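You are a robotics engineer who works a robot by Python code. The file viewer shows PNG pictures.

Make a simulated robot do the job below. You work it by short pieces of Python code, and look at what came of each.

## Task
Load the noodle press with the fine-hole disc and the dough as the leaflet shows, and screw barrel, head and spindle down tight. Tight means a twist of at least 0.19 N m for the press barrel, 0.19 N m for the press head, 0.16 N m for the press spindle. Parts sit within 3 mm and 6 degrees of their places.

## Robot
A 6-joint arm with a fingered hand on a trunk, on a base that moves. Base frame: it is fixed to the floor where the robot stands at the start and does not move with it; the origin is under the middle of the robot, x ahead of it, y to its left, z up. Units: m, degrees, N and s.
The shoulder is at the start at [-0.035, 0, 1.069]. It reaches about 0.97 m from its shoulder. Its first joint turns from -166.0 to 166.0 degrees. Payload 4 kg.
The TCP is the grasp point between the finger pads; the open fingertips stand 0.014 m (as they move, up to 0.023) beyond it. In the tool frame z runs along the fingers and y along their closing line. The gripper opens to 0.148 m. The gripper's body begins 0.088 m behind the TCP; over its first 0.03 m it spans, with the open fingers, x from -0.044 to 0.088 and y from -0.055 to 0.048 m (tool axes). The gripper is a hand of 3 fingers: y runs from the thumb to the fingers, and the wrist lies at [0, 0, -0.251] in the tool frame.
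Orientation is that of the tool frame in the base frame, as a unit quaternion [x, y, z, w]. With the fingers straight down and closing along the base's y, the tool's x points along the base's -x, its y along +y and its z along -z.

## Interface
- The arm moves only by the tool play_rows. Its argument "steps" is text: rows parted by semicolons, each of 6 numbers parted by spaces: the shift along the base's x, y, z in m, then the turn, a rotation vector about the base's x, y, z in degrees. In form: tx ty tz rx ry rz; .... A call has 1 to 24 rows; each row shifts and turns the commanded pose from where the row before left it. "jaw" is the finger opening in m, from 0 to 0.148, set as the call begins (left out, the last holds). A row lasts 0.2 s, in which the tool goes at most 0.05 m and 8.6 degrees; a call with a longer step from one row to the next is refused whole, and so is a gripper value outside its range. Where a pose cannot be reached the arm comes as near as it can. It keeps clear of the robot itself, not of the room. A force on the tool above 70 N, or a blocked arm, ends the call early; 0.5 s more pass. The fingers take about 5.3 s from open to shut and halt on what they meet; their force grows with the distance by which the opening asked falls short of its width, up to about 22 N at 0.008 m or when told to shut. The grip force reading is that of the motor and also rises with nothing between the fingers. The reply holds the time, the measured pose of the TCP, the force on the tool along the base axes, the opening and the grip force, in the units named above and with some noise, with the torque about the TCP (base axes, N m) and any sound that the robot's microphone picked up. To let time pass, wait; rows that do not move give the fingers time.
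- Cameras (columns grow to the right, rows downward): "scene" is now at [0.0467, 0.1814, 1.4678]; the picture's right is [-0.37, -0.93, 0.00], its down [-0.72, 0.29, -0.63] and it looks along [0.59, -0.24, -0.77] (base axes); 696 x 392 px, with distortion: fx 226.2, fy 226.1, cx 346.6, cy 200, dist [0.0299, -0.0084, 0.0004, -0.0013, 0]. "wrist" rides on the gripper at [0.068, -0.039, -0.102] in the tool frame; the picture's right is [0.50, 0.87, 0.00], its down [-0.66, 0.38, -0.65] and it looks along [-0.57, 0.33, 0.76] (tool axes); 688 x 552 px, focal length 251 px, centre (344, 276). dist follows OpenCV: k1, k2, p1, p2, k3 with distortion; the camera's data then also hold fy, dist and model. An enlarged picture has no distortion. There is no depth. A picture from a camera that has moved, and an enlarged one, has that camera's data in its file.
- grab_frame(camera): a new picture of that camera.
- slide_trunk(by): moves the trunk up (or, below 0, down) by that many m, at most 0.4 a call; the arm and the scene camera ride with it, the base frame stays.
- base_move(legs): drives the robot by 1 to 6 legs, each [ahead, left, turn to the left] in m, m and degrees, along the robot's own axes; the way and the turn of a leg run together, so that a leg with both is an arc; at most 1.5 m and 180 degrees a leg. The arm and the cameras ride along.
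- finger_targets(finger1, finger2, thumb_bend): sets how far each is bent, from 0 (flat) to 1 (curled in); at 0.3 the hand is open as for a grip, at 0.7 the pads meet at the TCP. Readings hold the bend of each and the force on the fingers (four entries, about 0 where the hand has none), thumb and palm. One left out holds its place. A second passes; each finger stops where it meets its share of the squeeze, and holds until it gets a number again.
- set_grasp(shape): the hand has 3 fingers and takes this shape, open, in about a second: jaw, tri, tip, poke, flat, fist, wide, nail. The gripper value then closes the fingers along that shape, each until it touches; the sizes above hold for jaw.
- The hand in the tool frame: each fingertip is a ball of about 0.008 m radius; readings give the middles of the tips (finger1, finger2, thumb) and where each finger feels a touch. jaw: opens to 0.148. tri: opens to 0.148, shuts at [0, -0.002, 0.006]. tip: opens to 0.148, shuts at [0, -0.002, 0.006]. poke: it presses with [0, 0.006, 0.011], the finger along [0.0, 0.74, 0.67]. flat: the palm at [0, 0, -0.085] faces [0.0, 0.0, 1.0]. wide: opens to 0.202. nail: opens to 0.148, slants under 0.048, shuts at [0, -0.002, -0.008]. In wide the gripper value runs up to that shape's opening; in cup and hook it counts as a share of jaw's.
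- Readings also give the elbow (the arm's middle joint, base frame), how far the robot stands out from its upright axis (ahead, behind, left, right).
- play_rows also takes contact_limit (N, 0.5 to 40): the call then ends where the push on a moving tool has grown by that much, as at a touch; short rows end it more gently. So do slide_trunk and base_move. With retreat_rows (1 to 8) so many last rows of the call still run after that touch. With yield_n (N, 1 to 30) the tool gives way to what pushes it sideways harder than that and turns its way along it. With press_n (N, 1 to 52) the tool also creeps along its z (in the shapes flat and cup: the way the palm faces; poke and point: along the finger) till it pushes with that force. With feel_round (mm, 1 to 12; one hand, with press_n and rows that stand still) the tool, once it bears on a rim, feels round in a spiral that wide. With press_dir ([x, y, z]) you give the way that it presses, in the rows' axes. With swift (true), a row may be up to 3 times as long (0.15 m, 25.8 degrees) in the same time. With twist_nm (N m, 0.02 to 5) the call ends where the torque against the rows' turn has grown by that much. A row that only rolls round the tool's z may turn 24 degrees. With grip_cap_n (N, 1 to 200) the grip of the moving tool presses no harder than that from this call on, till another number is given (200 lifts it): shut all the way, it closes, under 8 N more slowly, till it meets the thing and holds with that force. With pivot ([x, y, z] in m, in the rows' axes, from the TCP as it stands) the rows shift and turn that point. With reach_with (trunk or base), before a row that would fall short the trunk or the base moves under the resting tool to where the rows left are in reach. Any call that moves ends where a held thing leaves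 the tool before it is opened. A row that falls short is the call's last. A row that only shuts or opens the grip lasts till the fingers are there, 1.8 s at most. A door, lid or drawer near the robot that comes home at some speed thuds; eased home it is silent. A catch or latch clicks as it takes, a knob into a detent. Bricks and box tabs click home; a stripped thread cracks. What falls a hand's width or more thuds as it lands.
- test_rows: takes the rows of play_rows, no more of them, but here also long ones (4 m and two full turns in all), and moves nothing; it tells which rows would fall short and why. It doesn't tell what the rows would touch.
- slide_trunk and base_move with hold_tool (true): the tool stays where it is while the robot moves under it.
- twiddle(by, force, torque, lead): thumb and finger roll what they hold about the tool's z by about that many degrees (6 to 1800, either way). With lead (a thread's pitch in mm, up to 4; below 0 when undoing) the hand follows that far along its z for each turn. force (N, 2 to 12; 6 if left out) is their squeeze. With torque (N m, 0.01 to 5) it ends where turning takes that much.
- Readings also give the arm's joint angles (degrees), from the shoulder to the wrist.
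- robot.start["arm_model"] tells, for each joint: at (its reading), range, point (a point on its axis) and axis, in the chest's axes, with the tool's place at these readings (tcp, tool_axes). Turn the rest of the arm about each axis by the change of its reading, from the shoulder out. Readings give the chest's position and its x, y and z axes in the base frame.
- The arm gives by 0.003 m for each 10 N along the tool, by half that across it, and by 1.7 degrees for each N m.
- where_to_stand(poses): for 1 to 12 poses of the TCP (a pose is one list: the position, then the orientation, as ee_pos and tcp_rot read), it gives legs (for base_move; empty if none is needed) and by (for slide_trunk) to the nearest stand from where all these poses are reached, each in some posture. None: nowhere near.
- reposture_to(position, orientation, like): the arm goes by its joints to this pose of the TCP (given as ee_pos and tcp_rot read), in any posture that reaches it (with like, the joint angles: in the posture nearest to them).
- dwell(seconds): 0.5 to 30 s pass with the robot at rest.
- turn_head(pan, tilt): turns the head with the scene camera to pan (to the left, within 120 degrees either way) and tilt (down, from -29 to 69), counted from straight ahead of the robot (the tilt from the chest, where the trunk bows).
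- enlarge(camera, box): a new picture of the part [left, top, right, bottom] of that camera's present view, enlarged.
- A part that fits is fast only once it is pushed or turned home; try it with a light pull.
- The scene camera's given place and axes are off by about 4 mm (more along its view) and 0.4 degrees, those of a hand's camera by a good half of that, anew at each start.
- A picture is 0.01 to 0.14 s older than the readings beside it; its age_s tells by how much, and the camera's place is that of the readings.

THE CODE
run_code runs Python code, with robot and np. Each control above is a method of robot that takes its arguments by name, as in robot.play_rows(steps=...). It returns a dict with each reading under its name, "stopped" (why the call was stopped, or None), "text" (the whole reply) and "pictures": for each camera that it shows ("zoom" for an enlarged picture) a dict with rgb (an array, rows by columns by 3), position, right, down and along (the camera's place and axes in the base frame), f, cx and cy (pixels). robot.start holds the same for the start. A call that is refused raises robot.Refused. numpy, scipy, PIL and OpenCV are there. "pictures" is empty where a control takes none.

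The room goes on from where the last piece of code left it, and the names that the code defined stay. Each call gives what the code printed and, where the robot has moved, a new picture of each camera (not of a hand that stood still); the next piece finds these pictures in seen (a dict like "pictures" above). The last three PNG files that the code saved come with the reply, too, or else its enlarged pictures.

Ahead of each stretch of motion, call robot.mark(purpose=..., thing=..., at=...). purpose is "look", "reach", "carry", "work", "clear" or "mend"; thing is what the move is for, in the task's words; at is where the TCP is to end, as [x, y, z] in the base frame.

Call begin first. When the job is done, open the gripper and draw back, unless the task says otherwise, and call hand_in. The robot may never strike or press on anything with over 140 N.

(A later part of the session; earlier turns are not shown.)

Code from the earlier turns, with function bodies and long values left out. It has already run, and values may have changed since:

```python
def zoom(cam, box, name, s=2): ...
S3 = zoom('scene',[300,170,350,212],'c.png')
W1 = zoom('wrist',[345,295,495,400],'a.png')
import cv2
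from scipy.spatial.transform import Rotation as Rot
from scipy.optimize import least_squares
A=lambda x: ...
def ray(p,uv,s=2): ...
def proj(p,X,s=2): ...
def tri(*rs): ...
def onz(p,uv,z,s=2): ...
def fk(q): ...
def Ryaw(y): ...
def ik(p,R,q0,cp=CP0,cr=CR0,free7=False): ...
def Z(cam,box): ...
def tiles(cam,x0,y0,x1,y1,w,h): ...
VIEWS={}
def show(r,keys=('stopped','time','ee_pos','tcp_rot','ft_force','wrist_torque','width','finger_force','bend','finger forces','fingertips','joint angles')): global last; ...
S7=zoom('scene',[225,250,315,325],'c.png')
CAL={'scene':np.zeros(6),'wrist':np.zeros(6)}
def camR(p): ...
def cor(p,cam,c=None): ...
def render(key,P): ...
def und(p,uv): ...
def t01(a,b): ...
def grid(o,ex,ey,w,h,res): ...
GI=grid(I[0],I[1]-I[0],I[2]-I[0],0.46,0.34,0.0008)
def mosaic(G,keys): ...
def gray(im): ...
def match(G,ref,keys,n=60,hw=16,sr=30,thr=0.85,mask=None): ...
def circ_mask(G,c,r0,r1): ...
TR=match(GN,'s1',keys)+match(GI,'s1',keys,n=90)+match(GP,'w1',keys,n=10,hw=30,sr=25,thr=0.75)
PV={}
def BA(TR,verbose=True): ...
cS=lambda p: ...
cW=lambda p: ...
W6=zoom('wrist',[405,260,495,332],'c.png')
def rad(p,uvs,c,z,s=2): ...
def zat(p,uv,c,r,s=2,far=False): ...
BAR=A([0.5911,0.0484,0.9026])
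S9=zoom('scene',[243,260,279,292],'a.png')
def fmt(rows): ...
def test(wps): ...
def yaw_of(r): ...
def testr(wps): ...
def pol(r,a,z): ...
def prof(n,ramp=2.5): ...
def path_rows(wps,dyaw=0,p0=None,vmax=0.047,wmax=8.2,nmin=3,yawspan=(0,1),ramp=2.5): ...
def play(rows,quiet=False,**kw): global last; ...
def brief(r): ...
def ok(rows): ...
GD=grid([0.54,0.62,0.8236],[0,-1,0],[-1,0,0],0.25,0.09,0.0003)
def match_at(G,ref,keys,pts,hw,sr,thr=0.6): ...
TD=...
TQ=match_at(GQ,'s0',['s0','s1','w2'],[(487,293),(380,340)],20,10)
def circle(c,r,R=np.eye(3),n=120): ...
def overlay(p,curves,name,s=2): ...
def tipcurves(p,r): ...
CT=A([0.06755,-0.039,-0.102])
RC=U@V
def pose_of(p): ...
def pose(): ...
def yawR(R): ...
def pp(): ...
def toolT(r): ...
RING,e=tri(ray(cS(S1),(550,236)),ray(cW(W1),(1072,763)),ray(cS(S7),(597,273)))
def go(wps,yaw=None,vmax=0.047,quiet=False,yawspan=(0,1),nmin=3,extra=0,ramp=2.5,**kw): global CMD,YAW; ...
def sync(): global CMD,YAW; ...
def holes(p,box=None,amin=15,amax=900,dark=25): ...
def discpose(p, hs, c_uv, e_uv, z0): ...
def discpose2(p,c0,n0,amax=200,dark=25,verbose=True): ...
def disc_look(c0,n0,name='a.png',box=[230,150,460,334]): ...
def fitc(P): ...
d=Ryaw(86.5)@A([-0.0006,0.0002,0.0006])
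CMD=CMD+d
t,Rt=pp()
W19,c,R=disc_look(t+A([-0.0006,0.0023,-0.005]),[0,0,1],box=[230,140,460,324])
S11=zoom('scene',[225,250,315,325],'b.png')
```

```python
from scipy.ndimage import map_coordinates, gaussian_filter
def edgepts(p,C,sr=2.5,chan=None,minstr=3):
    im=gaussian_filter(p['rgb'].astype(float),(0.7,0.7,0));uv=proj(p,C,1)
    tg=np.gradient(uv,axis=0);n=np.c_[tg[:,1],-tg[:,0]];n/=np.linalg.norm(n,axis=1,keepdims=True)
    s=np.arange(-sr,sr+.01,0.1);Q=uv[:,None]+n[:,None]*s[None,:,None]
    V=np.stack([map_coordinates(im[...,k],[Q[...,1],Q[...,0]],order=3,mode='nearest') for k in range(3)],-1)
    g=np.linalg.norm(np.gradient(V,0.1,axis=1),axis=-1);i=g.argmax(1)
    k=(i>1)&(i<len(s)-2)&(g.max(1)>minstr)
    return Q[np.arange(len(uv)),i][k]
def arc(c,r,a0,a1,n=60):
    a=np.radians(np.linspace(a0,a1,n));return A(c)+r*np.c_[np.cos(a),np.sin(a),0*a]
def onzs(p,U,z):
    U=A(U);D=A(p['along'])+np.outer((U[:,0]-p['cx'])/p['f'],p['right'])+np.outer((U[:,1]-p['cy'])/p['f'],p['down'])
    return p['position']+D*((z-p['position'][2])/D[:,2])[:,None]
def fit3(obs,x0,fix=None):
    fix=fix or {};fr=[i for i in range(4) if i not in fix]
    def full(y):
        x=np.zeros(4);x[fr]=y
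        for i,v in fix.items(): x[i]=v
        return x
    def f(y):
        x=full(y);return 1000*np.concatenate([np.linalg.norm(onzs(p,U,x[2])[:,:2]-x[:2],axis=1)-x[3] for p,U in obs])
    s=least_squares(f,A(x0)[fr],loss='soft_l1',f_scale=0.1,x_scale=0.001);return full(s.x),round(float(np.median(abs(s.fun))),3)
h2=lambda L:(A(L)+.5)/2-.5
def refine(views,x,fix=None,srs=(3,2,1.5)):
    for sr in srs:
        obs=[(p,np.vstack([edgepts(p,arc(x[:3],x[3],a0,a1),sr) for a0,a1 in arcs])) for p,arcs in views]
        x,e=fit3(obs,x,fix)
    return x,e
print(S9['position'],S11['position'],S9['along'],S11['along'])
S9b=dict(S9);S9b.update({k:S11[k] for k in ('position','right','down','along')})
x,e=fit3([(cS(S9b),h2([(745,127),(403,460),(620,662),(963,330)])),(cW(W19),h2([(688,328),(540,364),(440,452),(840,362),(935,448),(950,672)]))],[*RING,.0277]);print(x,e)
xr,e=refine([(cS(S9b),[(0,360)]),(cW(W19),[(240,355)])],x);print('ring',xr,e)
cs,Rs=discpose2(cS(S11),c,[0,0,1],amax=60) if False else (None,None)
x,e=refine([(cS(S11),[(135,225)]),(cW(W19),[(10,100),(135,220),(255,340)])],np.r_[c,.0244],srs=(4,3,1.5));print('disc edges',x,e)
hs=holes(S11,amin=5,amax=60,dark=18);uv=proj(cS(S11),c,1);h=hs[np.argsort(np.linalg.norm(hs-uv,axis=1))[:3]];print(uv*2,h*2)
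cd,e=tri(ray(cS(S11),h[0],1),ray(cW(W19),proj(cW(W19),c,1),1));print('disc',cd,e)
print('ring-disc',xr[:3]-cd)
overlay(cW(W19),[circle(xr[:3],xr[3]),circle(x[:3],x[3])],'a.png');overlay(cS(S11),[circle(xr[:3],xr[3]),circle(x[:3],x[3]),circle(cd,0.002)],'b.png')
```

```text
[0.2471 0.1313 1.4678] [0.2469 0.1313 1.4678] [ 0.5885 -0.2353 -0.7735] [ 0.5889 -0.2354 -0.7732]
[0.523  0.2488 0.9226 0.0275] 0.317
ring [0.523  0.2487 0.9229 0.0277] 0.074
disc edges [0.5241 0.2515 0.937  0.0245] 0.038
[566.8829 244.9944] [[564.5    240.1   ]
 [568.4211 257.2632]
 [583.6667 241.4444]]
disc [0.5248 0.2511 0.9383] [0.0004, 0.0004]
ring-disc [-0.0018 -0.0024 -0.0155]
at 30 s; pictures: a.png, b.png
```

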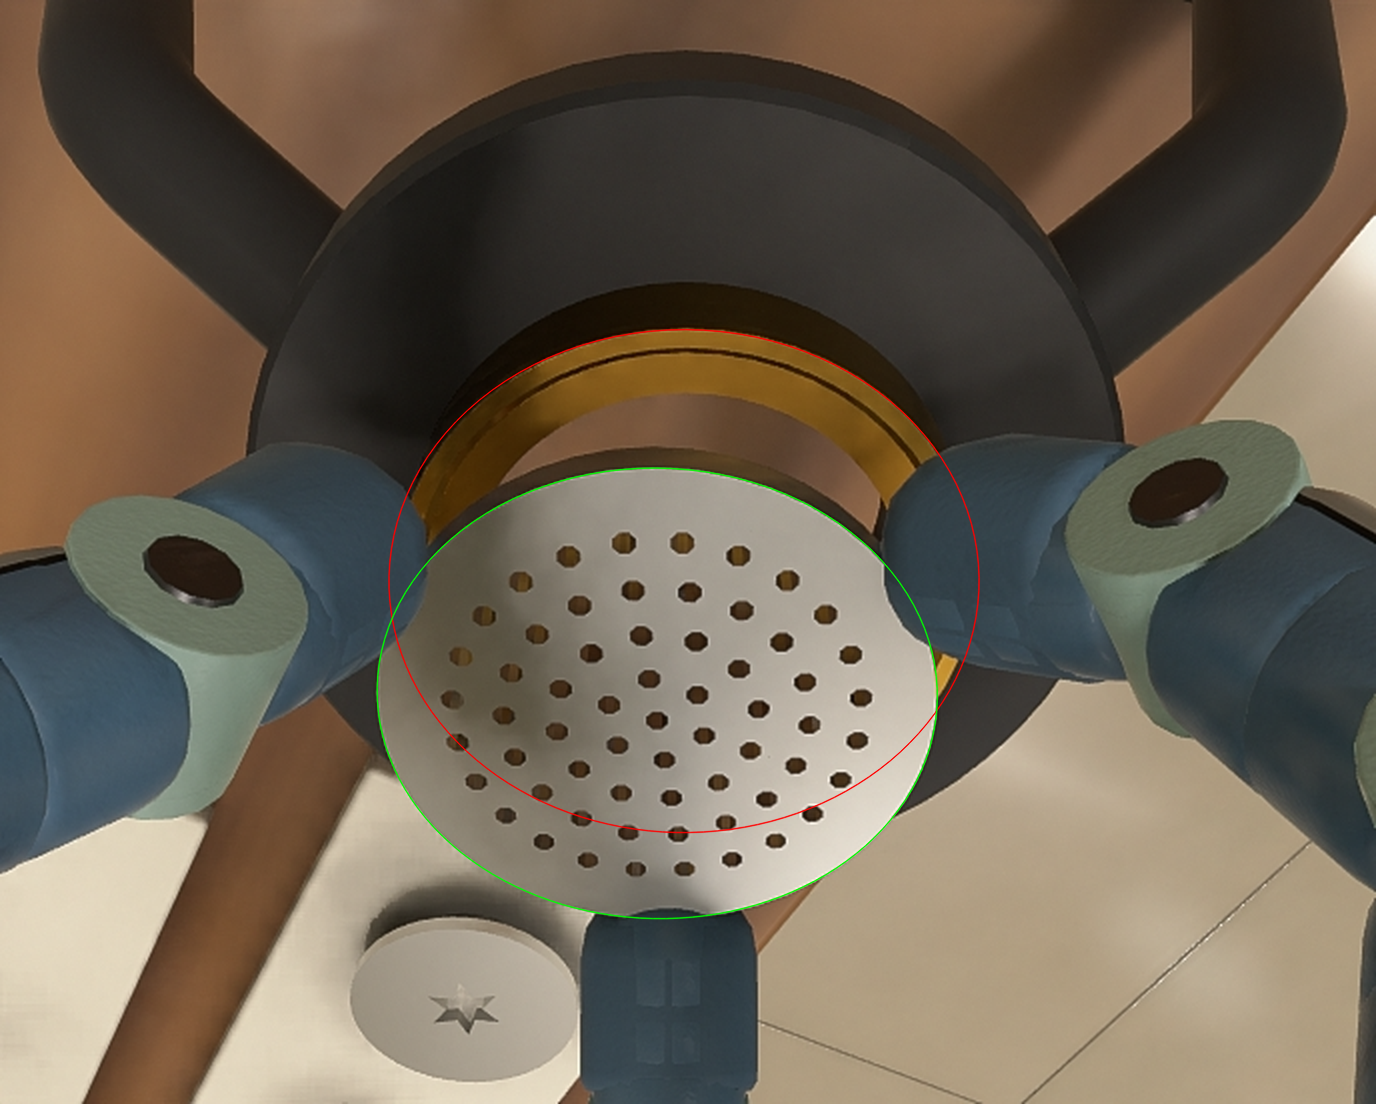

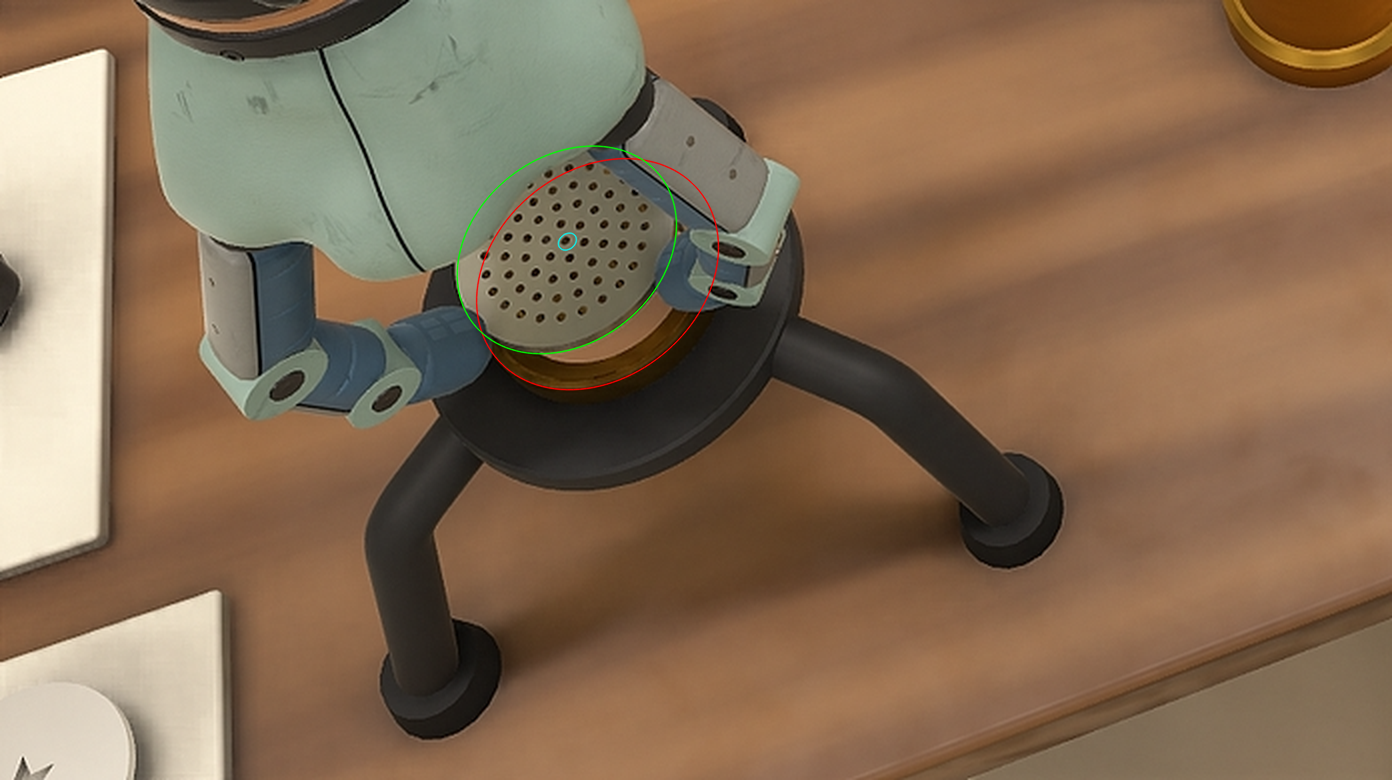

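```python
def shift_between(a,b,box):
    x0,y0,x1,y1=box;ga=gray(a['rgb']);gb=gray(b['rgb'])
    c=cv2.matchTemplate(gb[y0-6:y1+6,x0-6:x1+6],ga[y0:y1,x0:x1],cv2.TM_CCOEFF_NORMED);j,i=np.unravel_index(c.argmax(),c.shape)
    dx=.5*(c[j,i-1]-c[j,i+1])/(c[j,i-1]-2*c[j,i]+c[j,i+1]);dy=.5*(c[j-1,i]-c[j+1,i])/(c[j-1,i]-2*c[j,i]+c[j+1,i])
    return A([i+dx-6,j+dy-6])
def ring_vs_disc(Wp,Sp,c,x0):
    sh=shift_between(S7,Sp,(175,250,550,378))
    hs=holes(Sp,amin=5,amax=60,dark=18);uv=proj(cS(Sp),c,1);h=hs[np.argmin(np.linalg.norm(hs-uv+A([1,2]),axis=1))]
    o,d=ray(cS(S7),h-sh,1);off=(c-o)-d*((c-o)@d)
    q=cS(S9);q['position']=q['position']+off
    ring=onzs(cS(S9),proj(cS(S9b),circle(xr[:3],xr[3]),1),x0[2])+off
    Us=edgepts(q,ring,2)
    x=A(x0)
    for sr in (5,3,1.5):
        Uw=edgepts(cW(Wp),arc(x[:3],x[3],250,345),sr);x,e=fit3([(q,Us),(cW(Wp),Uw)],x)
    print('img shift',sh,'hole',h*2,uv*2,'off',off,'ring',x,e,'ring-disc',x[:3]-c)
    return x,q
x,q=ring_vs_disc(W19,S11,c,xr)
for nm,sp,wp in [('seat inner',[(735,195),(478,440),(640,601),(901,350)],[(690,393),(560,426),(820,428)]),('plate top',[(1137,330),(1075,575),(815,32),(279,545)],[(690,96),(400,184),(1000,204),(258,430),(1114,430)])]:
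    print(nm,fit3([(q,h2(sp)),(cW(W19),h2(wp))],x))
print('groove',rad(q,[(745,141),(745,156),(421,455),(436,452),(938,335),(945,335),(625,639),(625,646)],x,x[2]))
```

```text
img shift [-0.0212  0.9213] hole [564.5 240.1] [566.8829 244.9944] off [-0.0013 -0.0001 -0.0007] ring [0.5224 0.2493 0.9205 0.0275] 0.018 ring-disc [-0.0018 -0.0021 -0.0167]
seat inner (array([0.5224, 0.2492, 0.9186, 0.0209]), 0.049)
plate top (array([0.5224, 0.2493, 0.91  , 0.0429]), 0.095)
groove [26.0, 24.4, 25.8, 24.3, 25.0, 25.7, 25.3, 26.0]
at 30 s; pictures: none, as the robot has not moved
```

```python
xring=x.copy();d=A([-0.0018,-0.0021,-0.0068]);c_prev=c
go([CMD+d*A([0.9,0.9,0.5]),CMD+d],vmax=0.003,nmin=4)
t,Rt=pp()
W20,c,R=disc_look(t+A([-0.0006,0.0023,-0.005]),[0,0,1],box=[230,140,460,324])
S12=zoom('scene',[225,250,315,325],'b.png')
x,q=ring_vs_disc(W20,S12,c,np.r_[c+A([0,0,-0.0099]),0.0275])
overlay(cW(W20),[circle(x[:3],x[3]),circle(c,0.0244)],'a.png')
```

```text
time: 30.8
ee_pos: [0.5228, 0.2482, 0.9348]
tcp_rot: [-0.686, 0.728, -0.001, -0.001]
ft_force: [0.1, 0.3, -0.3]
wrist_torque: [0.0, 0.04, -0.02]
width: 0.0465
finger_force: 2.6
bend: [0.58, 0.58, 0.57]
finger forces: [2.2, 2.1, 0.0, 0.1, 2.4, 0.0]
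fingertips: [[0.0256, 0.0145, 0.0064], [-0.0271, 0.0149, 0.0059], [-0.0013, -0.031, 0.0059]]
touch: [[0.021, 0.0114, 0.0063], [-0.0217, 0.0116, 0.0064], [-0.0004, -0.0253, 0.0059]]
joint angles: [-42.0, 16.7, 0.0, 109.2, -9.2, 47.1, -128.6]
joints allow a turn about the tool's z of: [300.0, -40.0] 
yaw 86.6
TCP [0.5231 0.2483 0.9349] yaw 86.5 axis deg [ 0.19 -0.11]
a.png (552, 688, 3) {'f': 751.4, 'cx': 341.0, 'cy': 407.6}
n 61 rms 0.09 c [0.5226 0.2506 0.93  ] normal [ 0.0011 -0.0025  1.    ] tilt 0.2
rel TCP [-0.0005  0.0023 -0.005 ] in tool [-0.0023  0.0007  0.005 ] [ 0.0042 -0.0047 -1.    ] by CMD [0.5227 0.2505 0.9307]
b.png (390, 696, 3) {'f': 1185.0, 'cx': 744.5, 'cy': -259.3}
img shift [0.0217 1.0354] hole [583.6667 257.4444] [580.0647 262.4552] off [-0.0011  0.001  -0.0003] ring [0.5232 0.2507 0.9198 0.0275] 0.042 ring-disc [ 0.0006  0.0001 -0.0102]
at 31 s; pictures: scene, wrist, b.png, a.png
```

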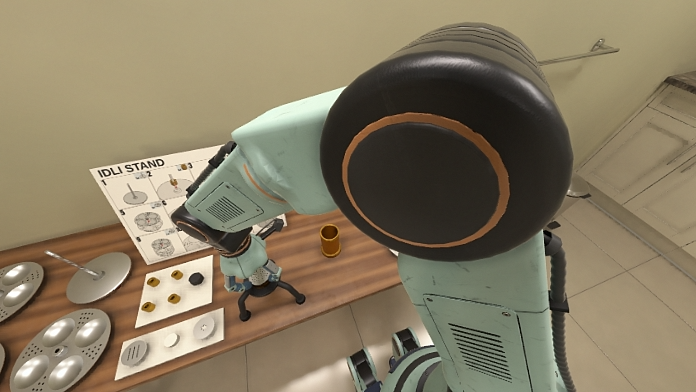

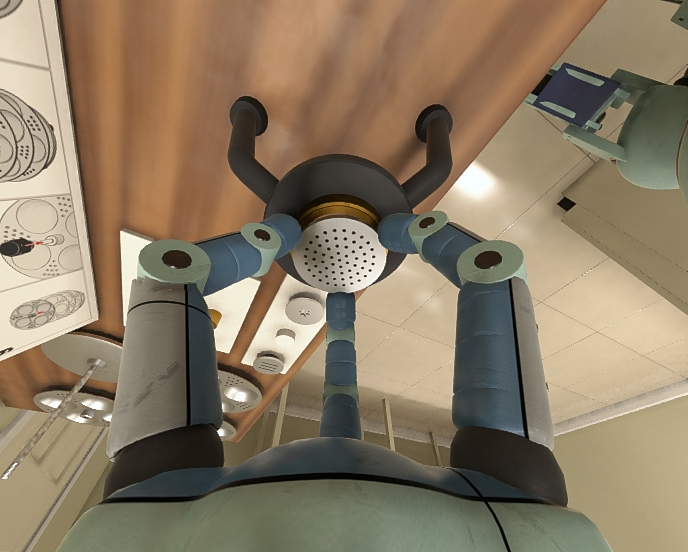

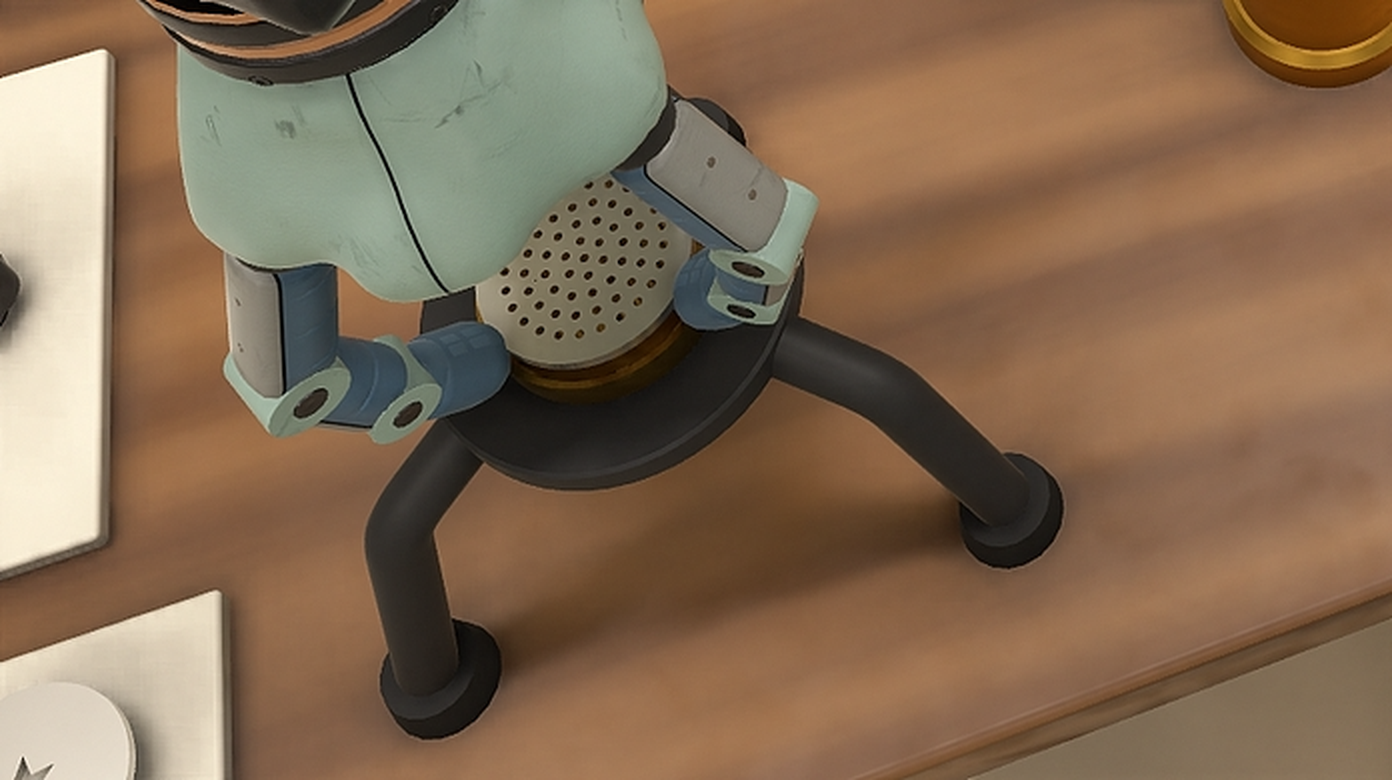

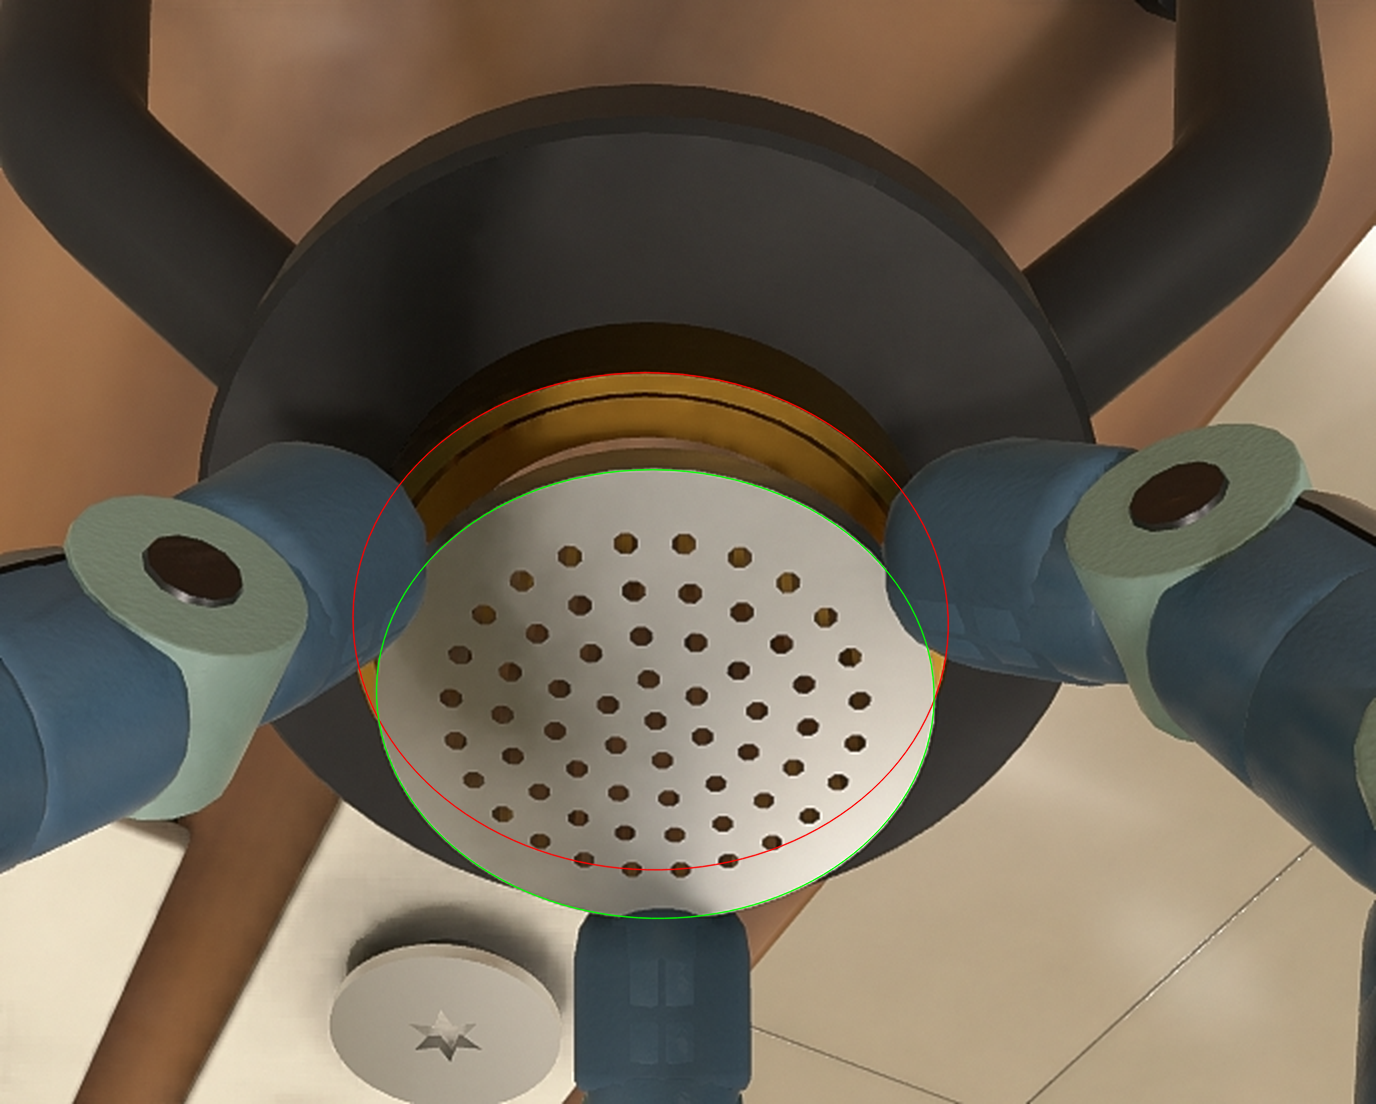

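```python
VIEWS['w3']=('wrist',tiles('wrist',0,0,330,440,170,136))
d=A([0.0005,0.0001,-0.0013])
r=play([[*(d/2),0,0,0]]*2,quiet=True);CMD=CMD+d;print(r['finger forces'],r.get('touch'),r['ft_force'])
robot.mark(purpose='clear',thing='fine-hole disc',at=CMD.tolist())
r=play([[0]*6]*2,jaw=0.056)
t,Rt=pp()
W21=zoom('wrist',[230,140,460,324],'a.png')
S13=zoom('scene',[225,250,315,325],'b.png')
try:
    W21,c,R=disc_look(t+A([0,0.0023,-0.0125]),[0,0,1],box=[230,140,460,324])
    x,q=ring_vs_disc(W21,S13,c,np.r_[t+A([-0.0005,0.0023,-0.0139]),0.0275])
except Exception as ex: print(ex)
```

```text
[2.7, 2.2, 0.0, 0.1, 2.5, 0.0] [[0.0214, 0.0124, 0.0075], [-0.021, 0.0122, 0.0061], [0.0003, -0.0246, 0.006]] [0.8, -1.0, -0.2]
time: 32.6
ee_pos: [0.522, 0.2481, 0.9337]
tcp_rot: [-0.686, 0.728, -0.001, -0.001]
ft_force: [-0.2, -0.2, -0.7]
mean force: [0.11, 0.02, -0.04]
wrist_torque: [0.0, 0.0, -0.01]
width: 0.0546
finger_force: 0.0
bend: [0.55, 0.55, 0.55]
finger forces: [0.0, 0.0, 0.0, 0.0, 0.0, 0.0]
fingertips: [[0.0305, 0.018, 0.0056], [-0.0308, 0.0185, 0.0071], [0.0002, -0.0345, 0.0062]]
joint angles: [-42.1, 16.9, 0.0, 109.1, -9.2, 47.0, -128.6]
joints allow a turn about the tool's z of: [300.0, -40.0] 
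yaw 86.6
TCP [0.5236 0.2484 0.9343] yaw 86.6 axis deg [ 0.21 -0.25]
a.png (552, 688, 3) {'f': 751.4, 'cx': 341.0, 'cy': 407.6}
b.png (390, 696, 3) {'f': 1185.0, 'cx': 744.5, 'cy': -259.3}
a.png (552, 688, 3) {'f': 751.4, 'cx': 341.0, 'cy': 407.6}
n 61 rms 0.09 c [0.5234 0.2496 0.9223] normal [-0.0003  0.0005  1.    ] tilt 0.0
rel TCP [-0.0001  0.0012 -0.012 ] in tool [-0.0012  0.0002  0.012 ] [ 0.0035 -0.0036 -1.    ] by CMD [0.5236 0.2495 0.9224]
img shift [0.0092 1.0286] hole [593.7647 267.1765] [594.0005 270.0095] off [-0.0009  0.0002 -0.0004] ring [0.5218 0.2491 0.9229 0.0274] 0.021 ring-disc [-0.0016 -0.0005  0.0006]
at 33 s; pictures: scene, wrist, b.png, a.png
```

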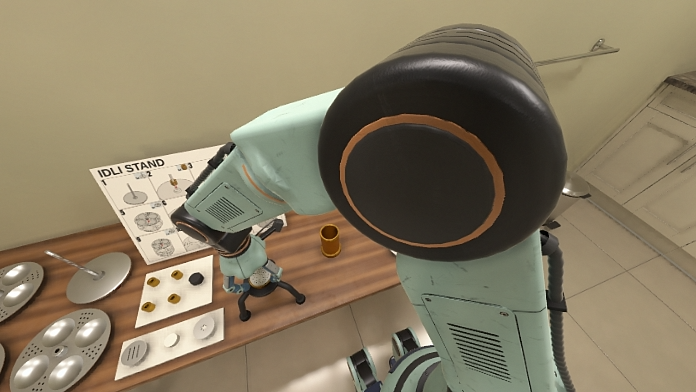

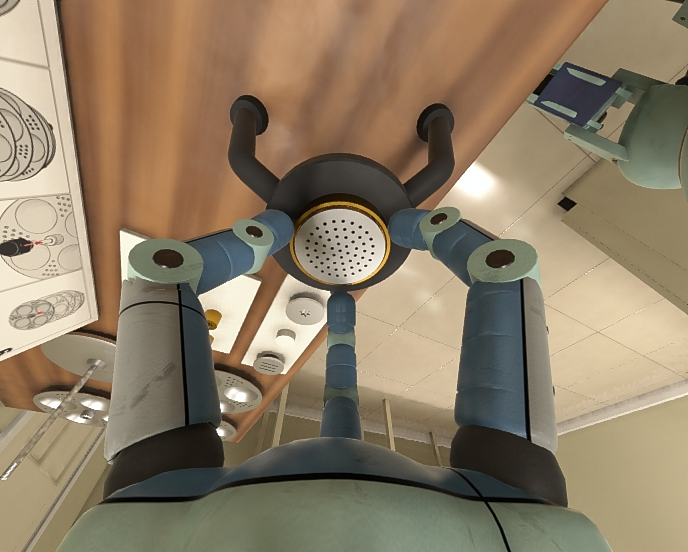

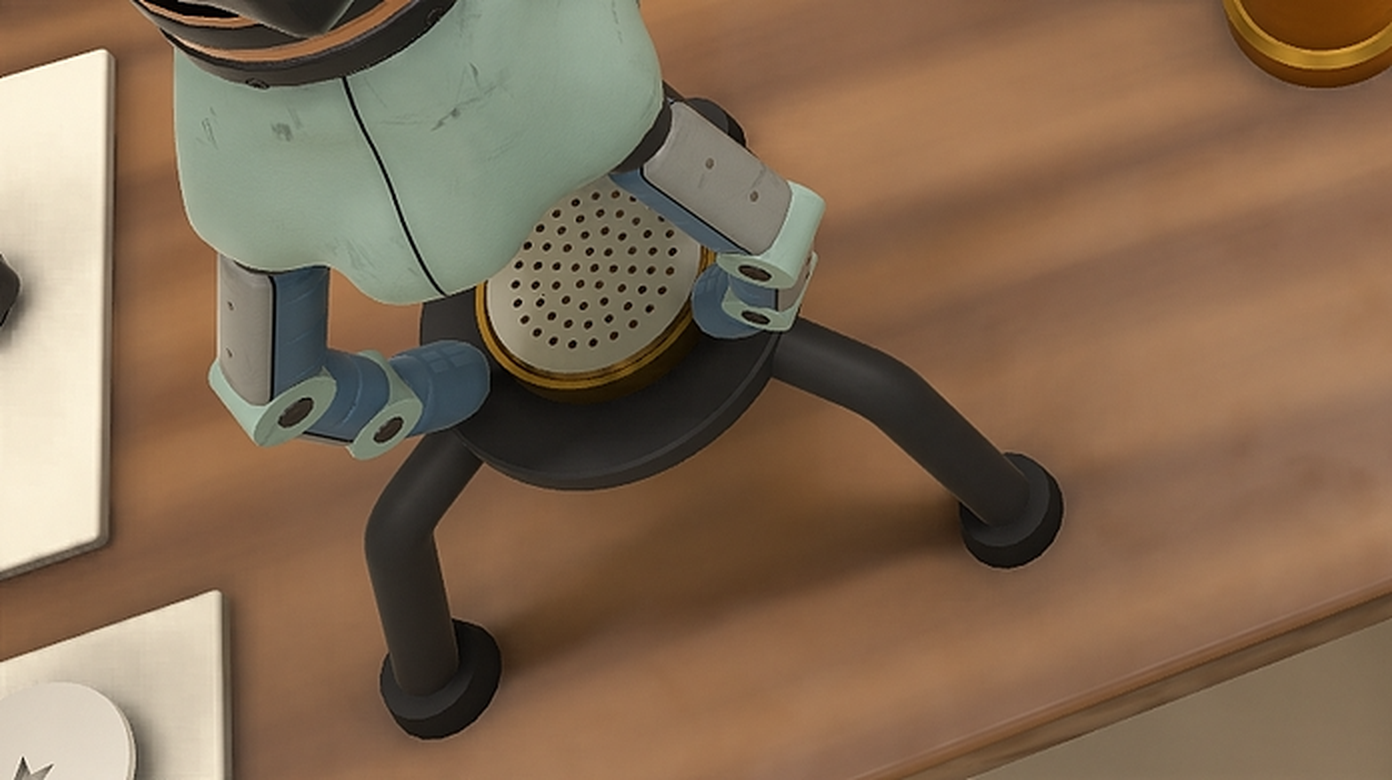

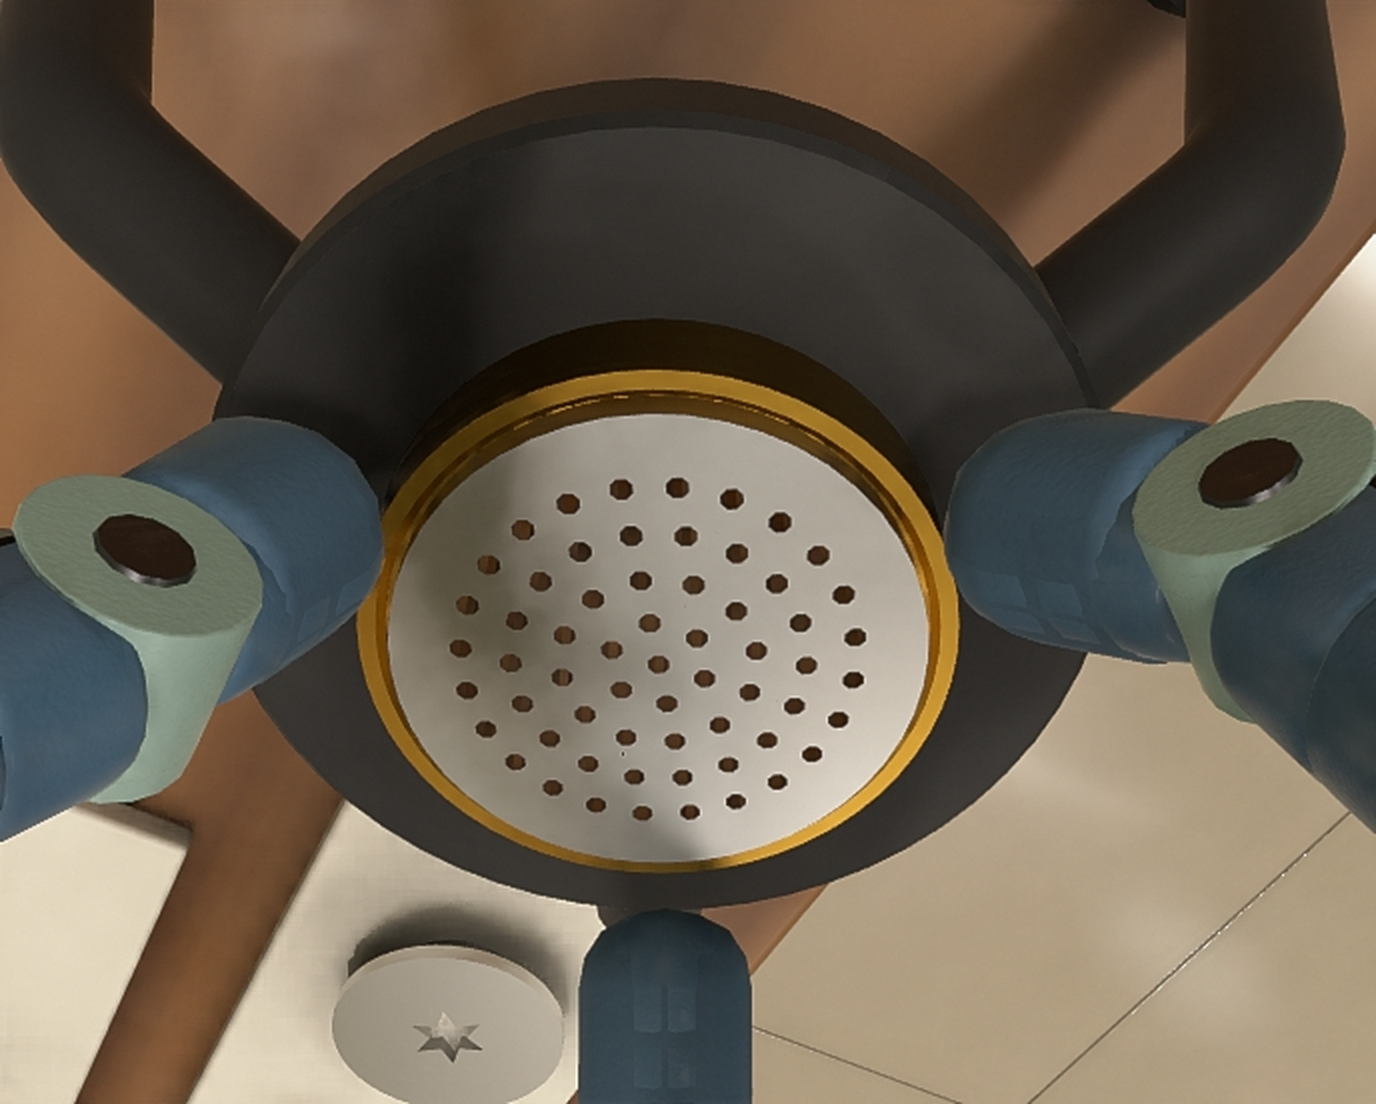

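```python
x,e=refine([(cW(W21),[(20,215),(260,335)])],np.r_[c-A([0,0,0.0015]),0.0275],fix={3:0.0275},srs=(4,3,1.5));print('ring-disc',x[:3]-c,e)
RINGC=CMD+x[:3]-pose_of(W21)[0];print('ring in CMD frame (vision)',RINGC)
T3=match(GI,'s1',['s0','s1','w0','w1','w3'],n=90);T3=[t for t in T3 if 'w3' in t];print(len(T3))
T3d=match_at(GD,'s0',['s0','s1','w2','w3'],[(180,145)],52,22)+match_at(GD,'s0',['s0','s1','w2','w3'],[(678,160)],36,22)
import inspect
CAL0={k:v.copy() for k,v in CAL.items()}
dcam=camR(cW(W21)).T@(pose_of(W21)[1]@A([-0.0022,0.0008,0.005])+pose_of(W21)[0]-cW(W21)['position'])
def BA(TR):
    ks=sorted({k for t in TR for k in t})
    D=np.zeros((len(TR),len(ks),3));Wt=np.zeros((len(TR),len(ks)))
    for i,t in enumerate(TR):
        for k,d in t.items(): D[i,ks.index(k)]=d;Wt[i,ks.index(k)]=1
    sig=np.r_[[.003,.003,.005],[np.radians(.35)]*3,[.0017,.0017,.0028],[np.radians(.2)]*3,np.concatenate([[.0007 if k[0]=='w' else .0003]*3+[np.radians(.07)]*3 for k in ks]),0.008]
    def res(x,full=False):
        x=x*sig;O=[];Dw=[]
        for j,k in enumerate(ks):
            cam,ts=VIEWS[k];q=cor(ts[0],cam,(x[:6] if cam=='scene' else x[6:12])+x[12+6*j:18+6*j])
            O.append(q['position']);Dw.append(D[:,j]@camR(q).T)
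        O=A(O);Dw=np.stack(Dw,1)
        Pm=(np.eye(3)-Dw[...,:,None]*Dw[...,None,:])*Wt[...,None,None]
        X=np.linalg.solve(Pm.sum(1),np.einsum('nkij,kj->ni',Pm,O)[...,None])[...,0]
        Pm2=Pm/((X[:,None]-O)**2).sum(-1)[...,None,None]
        X=np.linalg.solve(Pm2.sum(1),np.einsum('nkij,kj->ni',Pm2,O)[...,None])[...,0]
        V=X[:,None]-O;e=np.einsum('nkij,nkj->nki',Pm,V)/np.linalg.norm(V,axis=-1)[...,None]
        g=CT+RC@x[6:9]+RC@Rot.from_rotvec(x[9:12]).apply(dcam*(1+x[-1]))
        if full: return X,e,g
        e=e[Wt>0]/0.0005;n2=(e**2).sum(1,keepdims=True)+1e-12
        return np.r_[(e*np.sqrt(np.log1p(n2)/n2)).ravel(),x/sig,(g-A([0,-0.0005,0.004]))/A([.0003,.0003,.0007])]
    s=least_squares(res,np.r_[CAL['scene'],CAL['wrist'],np.zeros(6*len(ks)+1)]/sig)
    x=s.x*sig;sd=np.sqrt(np.diag(np.linalg.inv(s.jac.T@s.jac)))*sig
    CAL['scene']=x[:6];CAL['wrist']=x[6:12]
    for j,k in enumerate(ks): PV[k]=x[12+6*j:18+6*j]
    X,e,g=res(s.x,True);f=A([1000]*3+[57.3]*3)
    print('scene',(x[:6]*f).round(2),'+-',(sd[:6]*f).round(2));print('wrist',(x[6:12]*f).round(2),'+-',(sd[6:12]*f).round(2));print('scale',x[-1],'g',g)
    for j,k in enumerate(ks): print(k,int(Wt[:,j].sum()),(PV[k]*f).round(2),'med mrad',round(1000*np.median(np.linalg.norm(e[Wt[:,j]>0,j],axis=-1)),2))
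    return X,x[-1]
TR3=TR+TD+TD+TQ+T3+T3d
X,sc=BA(TR3);print(X[-2:])
cV=lambda p,k:cor(p,VIEWS[k][0],CAL[VIEWS[k][0]]+PV[k])
xb,e=fit3([(cV(S3,'s0'),h2([(557,212),(806,212),(683,127),(683,304)])),(cV(W6,'w1'),h2([(610,865),(985,785),(750,944),(860,712)])),(cV(W1,'w0'),h2([(215,630),(394,617),(305,575),(300,672)]))],[*BAR,0.023]);print('barrel bore',xb,e)
x,e=refine([(cW(W21),[(20,215),(260,335)])],np.r_[onzs(cW(W21),proj(cor(W21,'wrist',CAL0['wrist']),x[None,:3],1),x[2]+0.001)[0],0.0275],fix={3:0.0275*(1+sc)},srs=(4,3,1.5))
RINGC=CMD+x[:3]-pose_of(W21)[0];print('ring',x,e,'CMD frame',RINGC)
```

```text
ring-disc [-0.      0.0001 -0.0018] 0.019
ring in CMD frame (vision) [0.5236 0.2496 0.9206]
13
{'s0': (1.0, 0.0, 0.0), 's1': (0.93, 3.4, 0.9), 'w2': (0.88, 2.2, -0.6), 'w3': (0.92, -1.2, 2.4)}
{'s0': (1.0, -0.0, -0.0), 's1': (0.86, 2.8, 0.7), 'w2': (0.74, 1.0, -0.0)}
scene [-2.31 -4.23 -2.92  0.15  0.16 -0.14] +- [0.96 1.14 0.99 0.09 0.09 0.08]
wrist [ 1.58 -2.15 -0.71  0.01  0.09  0.11] +- [0.34 0.51 0.97 0.07 0.07 0.09]
scale -0.005368851011221763 g [-0.0001 -0.0004  0.004 ]
s0 139 [ 0.   -0.03 -0.08  0.    0.01 -0.01] med mrad 0.11
s1 142 [-0.02 -0.01  0.07  0.   -0.    0.  ] med mrad 0.08
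w0 112 [ 0.39  0.24  0.39 -0.02  0.04  0.01] med mrad 0.06
w1 81 [-0.4  -0.19 -0.15 -0.02 -0.05  0.03] med mrad 0.09
w2 10 [ 0.17  0.22  0.26 -0.    0.02 -0.  ] med mrad 0.01
w3 14 [ 0.2  -0.22 -0.21  0.03  0.01 -0.02] med mrad 1.57
[[0.4975 0.5642 0.8235]
 [0.4924 0.4147 0.8237]]
barrel bore [0.5905 0.0487 0.9037 0.0231] 0.107
ring [0.5245 0.2475 0.9215 0.0274] 0.018 CMD frame [0.5247 0.2474 0.9217]
at 33 s; pictures: none, as the robot has not moved
```

```python
robot.mark(purpose='reach',thing='press barrel',at=[0.5905,0.0487,0.879])
go([CMD+A([0.002,-0.006,0.02]),[0.555,0.155,0.965],[0.588,0.056,0.945],[0.5905,0.0487,0.918],[0.5905,0.0487,0.884]],vmax=0.035,jaw=0.072,grip_cap_n=200)
t,Rt=pp()
W22=zoom('wrist',[210,120,480,370],'a.png')
overlay(cW(W22),[circle(xb[:3],xb[3]),circle([*xb[:2],0.814],0.033)],'a.png')
```

```text
time: 35.2
ee_pos: [0.5908, 0.0488, 0.8832]
tcp_rot: [-0.686, 0.728, -0.001, -0.001]
ft_force: [-0.1, -0.1, 0.0]
wrist_torque: [0.0, 0.0, 0.0]
width: 0.0713
finger_force: 0.1
bend: [0.51, 0.51, 0.51]
finger forces: [0.1, 0.0, 0.0, 0.1, 0.1, 0.0]
fingertips: [[0.0376, 0.0219, 0.0051], [-0.0382, 0.022, 0.0059], [-0.0006, -0.0442, 0.0063]]
joint angles: [-13.7, 16.7, 0.0, 117.2, -4.1, 36.6, -159.7]
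joints allow a turn about the tool's z of: [330.0, -10.0] 
yaw 86.6
TCP [0.5915 0.0476 0.8827] yaw 86.5 axis deg [ 0.2  -0.19]
a.png (552, 688, 3) {'f': 554.6, 'cx': 341.8, 'cy': 344.4}
at 35 s; pictures: scene, wrist, a.png
```

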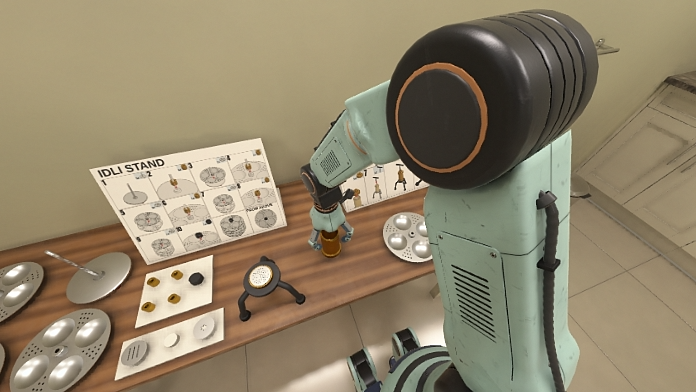

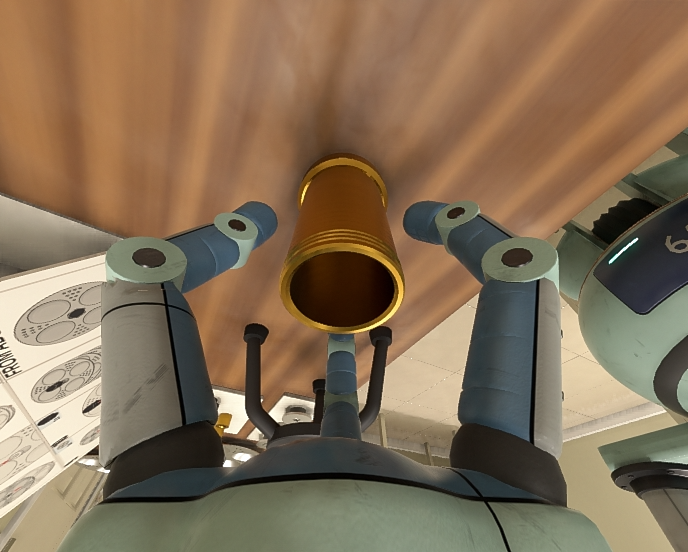

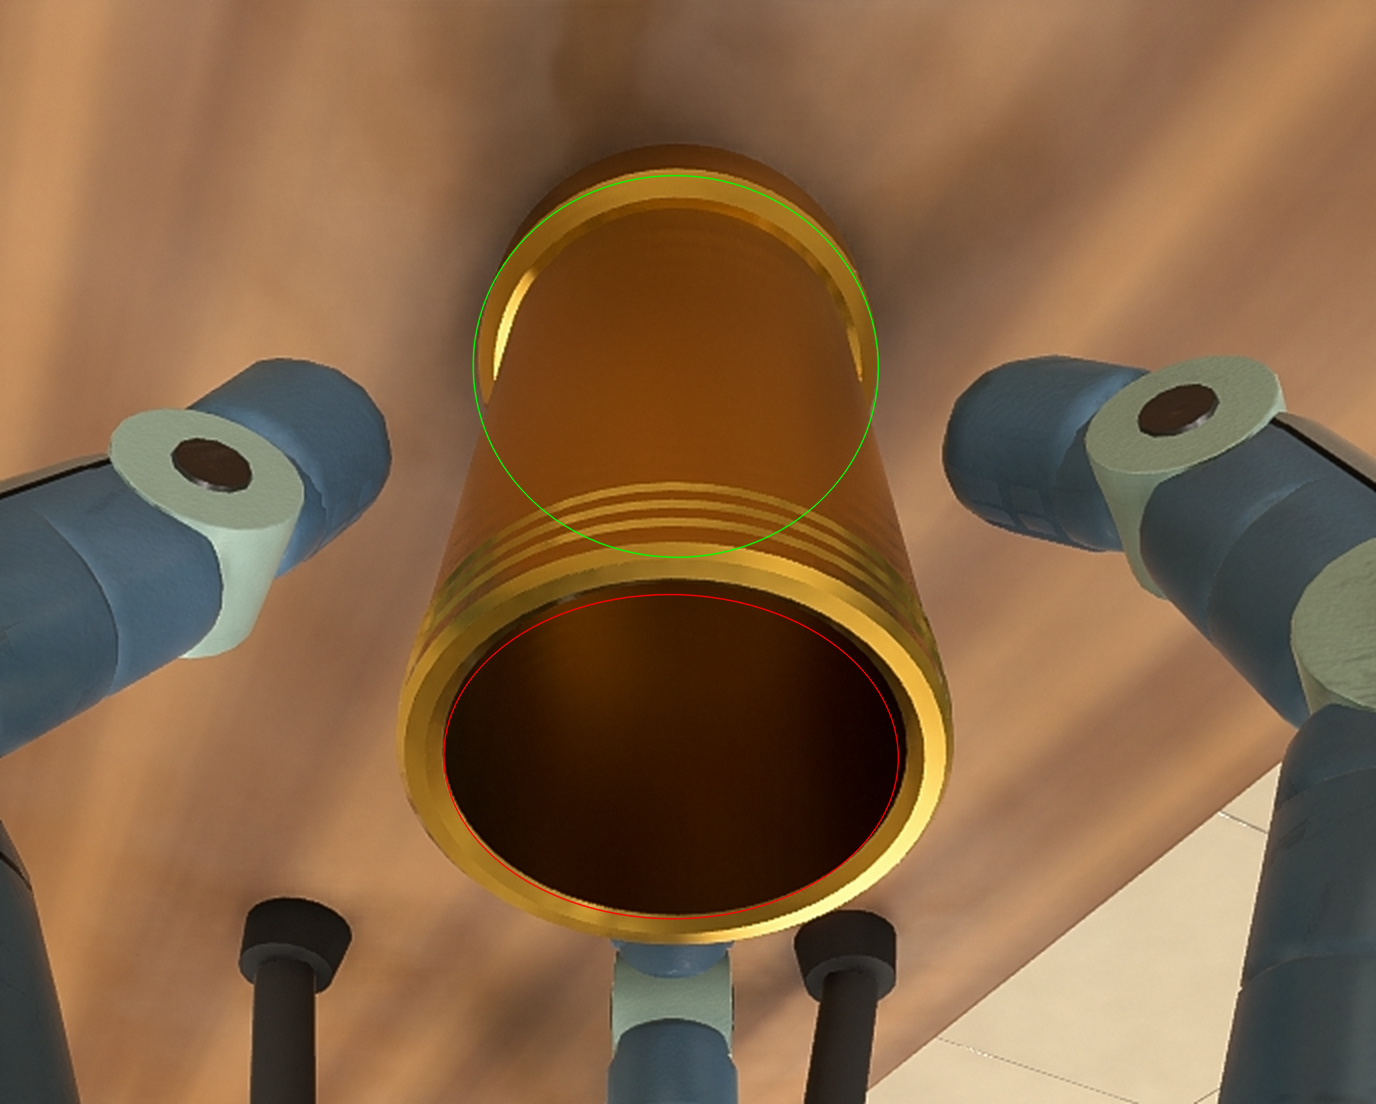

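```python
xa,e=fit3([(cV(S3,'s0'),h2([(535,225),(833,215),(683,321),(600,297),(770,296)])),(cV(W6,'w1'),h2([(578,880),(1022,790),(860,687),(700,728)]))],[*BAR,0.0275]);print('outer top',xa,e)
xc,e=fit3([(cV(S3,'s0'),h2([(555,540),(873,522),(712,647),(610,618),(820,607)])),(cV(W6,'w1'),h2([(362,395),(814,300),(650,190),(500,225)]))],[*BAR[:2],0.814,0.033]);print('collar',xc,e)
y1,e=fit3([(cW(W22),h2([(398,750),(953,745),(676,542),(500,590),(850,585)]))],xa,fix={3:0.0275});print(y1-np.r_[t,0],e)
y1,e=refine([(cW(W22),[(215,380)])],y1,fix={3:0.0275});print(y1-np.r_[t,0],e)
y2,e=fit3([(cW(W22),h2([(477,360),(878,355),(678,168),(550,215),(805,213)]))],xc,fix={0:y1[0]});
y2,e=refine([(cW(W22),[(225,370)])],y2,fix={1:y1[1]});print(y2-np.r_[t,0],e)
print('bottom',zat(cW(W22),(678,143),y2,y2[3])-t[2])
y3,e=fit3([(cW(W22),h2([(443,752),(907,752),(676,579),(676,913)]))],xb,fix={1:y1[1]});print(y3-np.r_[t,0],e)
S14=zoom('scene',[295,205,370,262],'b.png')
```

```text
outer top [0.5899 0.0479 0.9052 0.028 ] 0.162
collar [0.5904 0.0483 0.8136 0.0324] 0.185
[-0.0006 -0.0011  0.0225  0.0275] 0.056
[-0.0003 -0.0014  0.0231  0.0275] 0.02
[-0.0002 -0.0014 -0.0665  0.032 ] 0.026
bottom -0.07944655641300424
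[-0.0003 -0.0014  0.0222  0.0231] 0.006
b.png (390, 696, 3) {'f': 1550.8, 'cx': 444.2, 'cy': -34.5}
at 35 s; pictures: b.png
```

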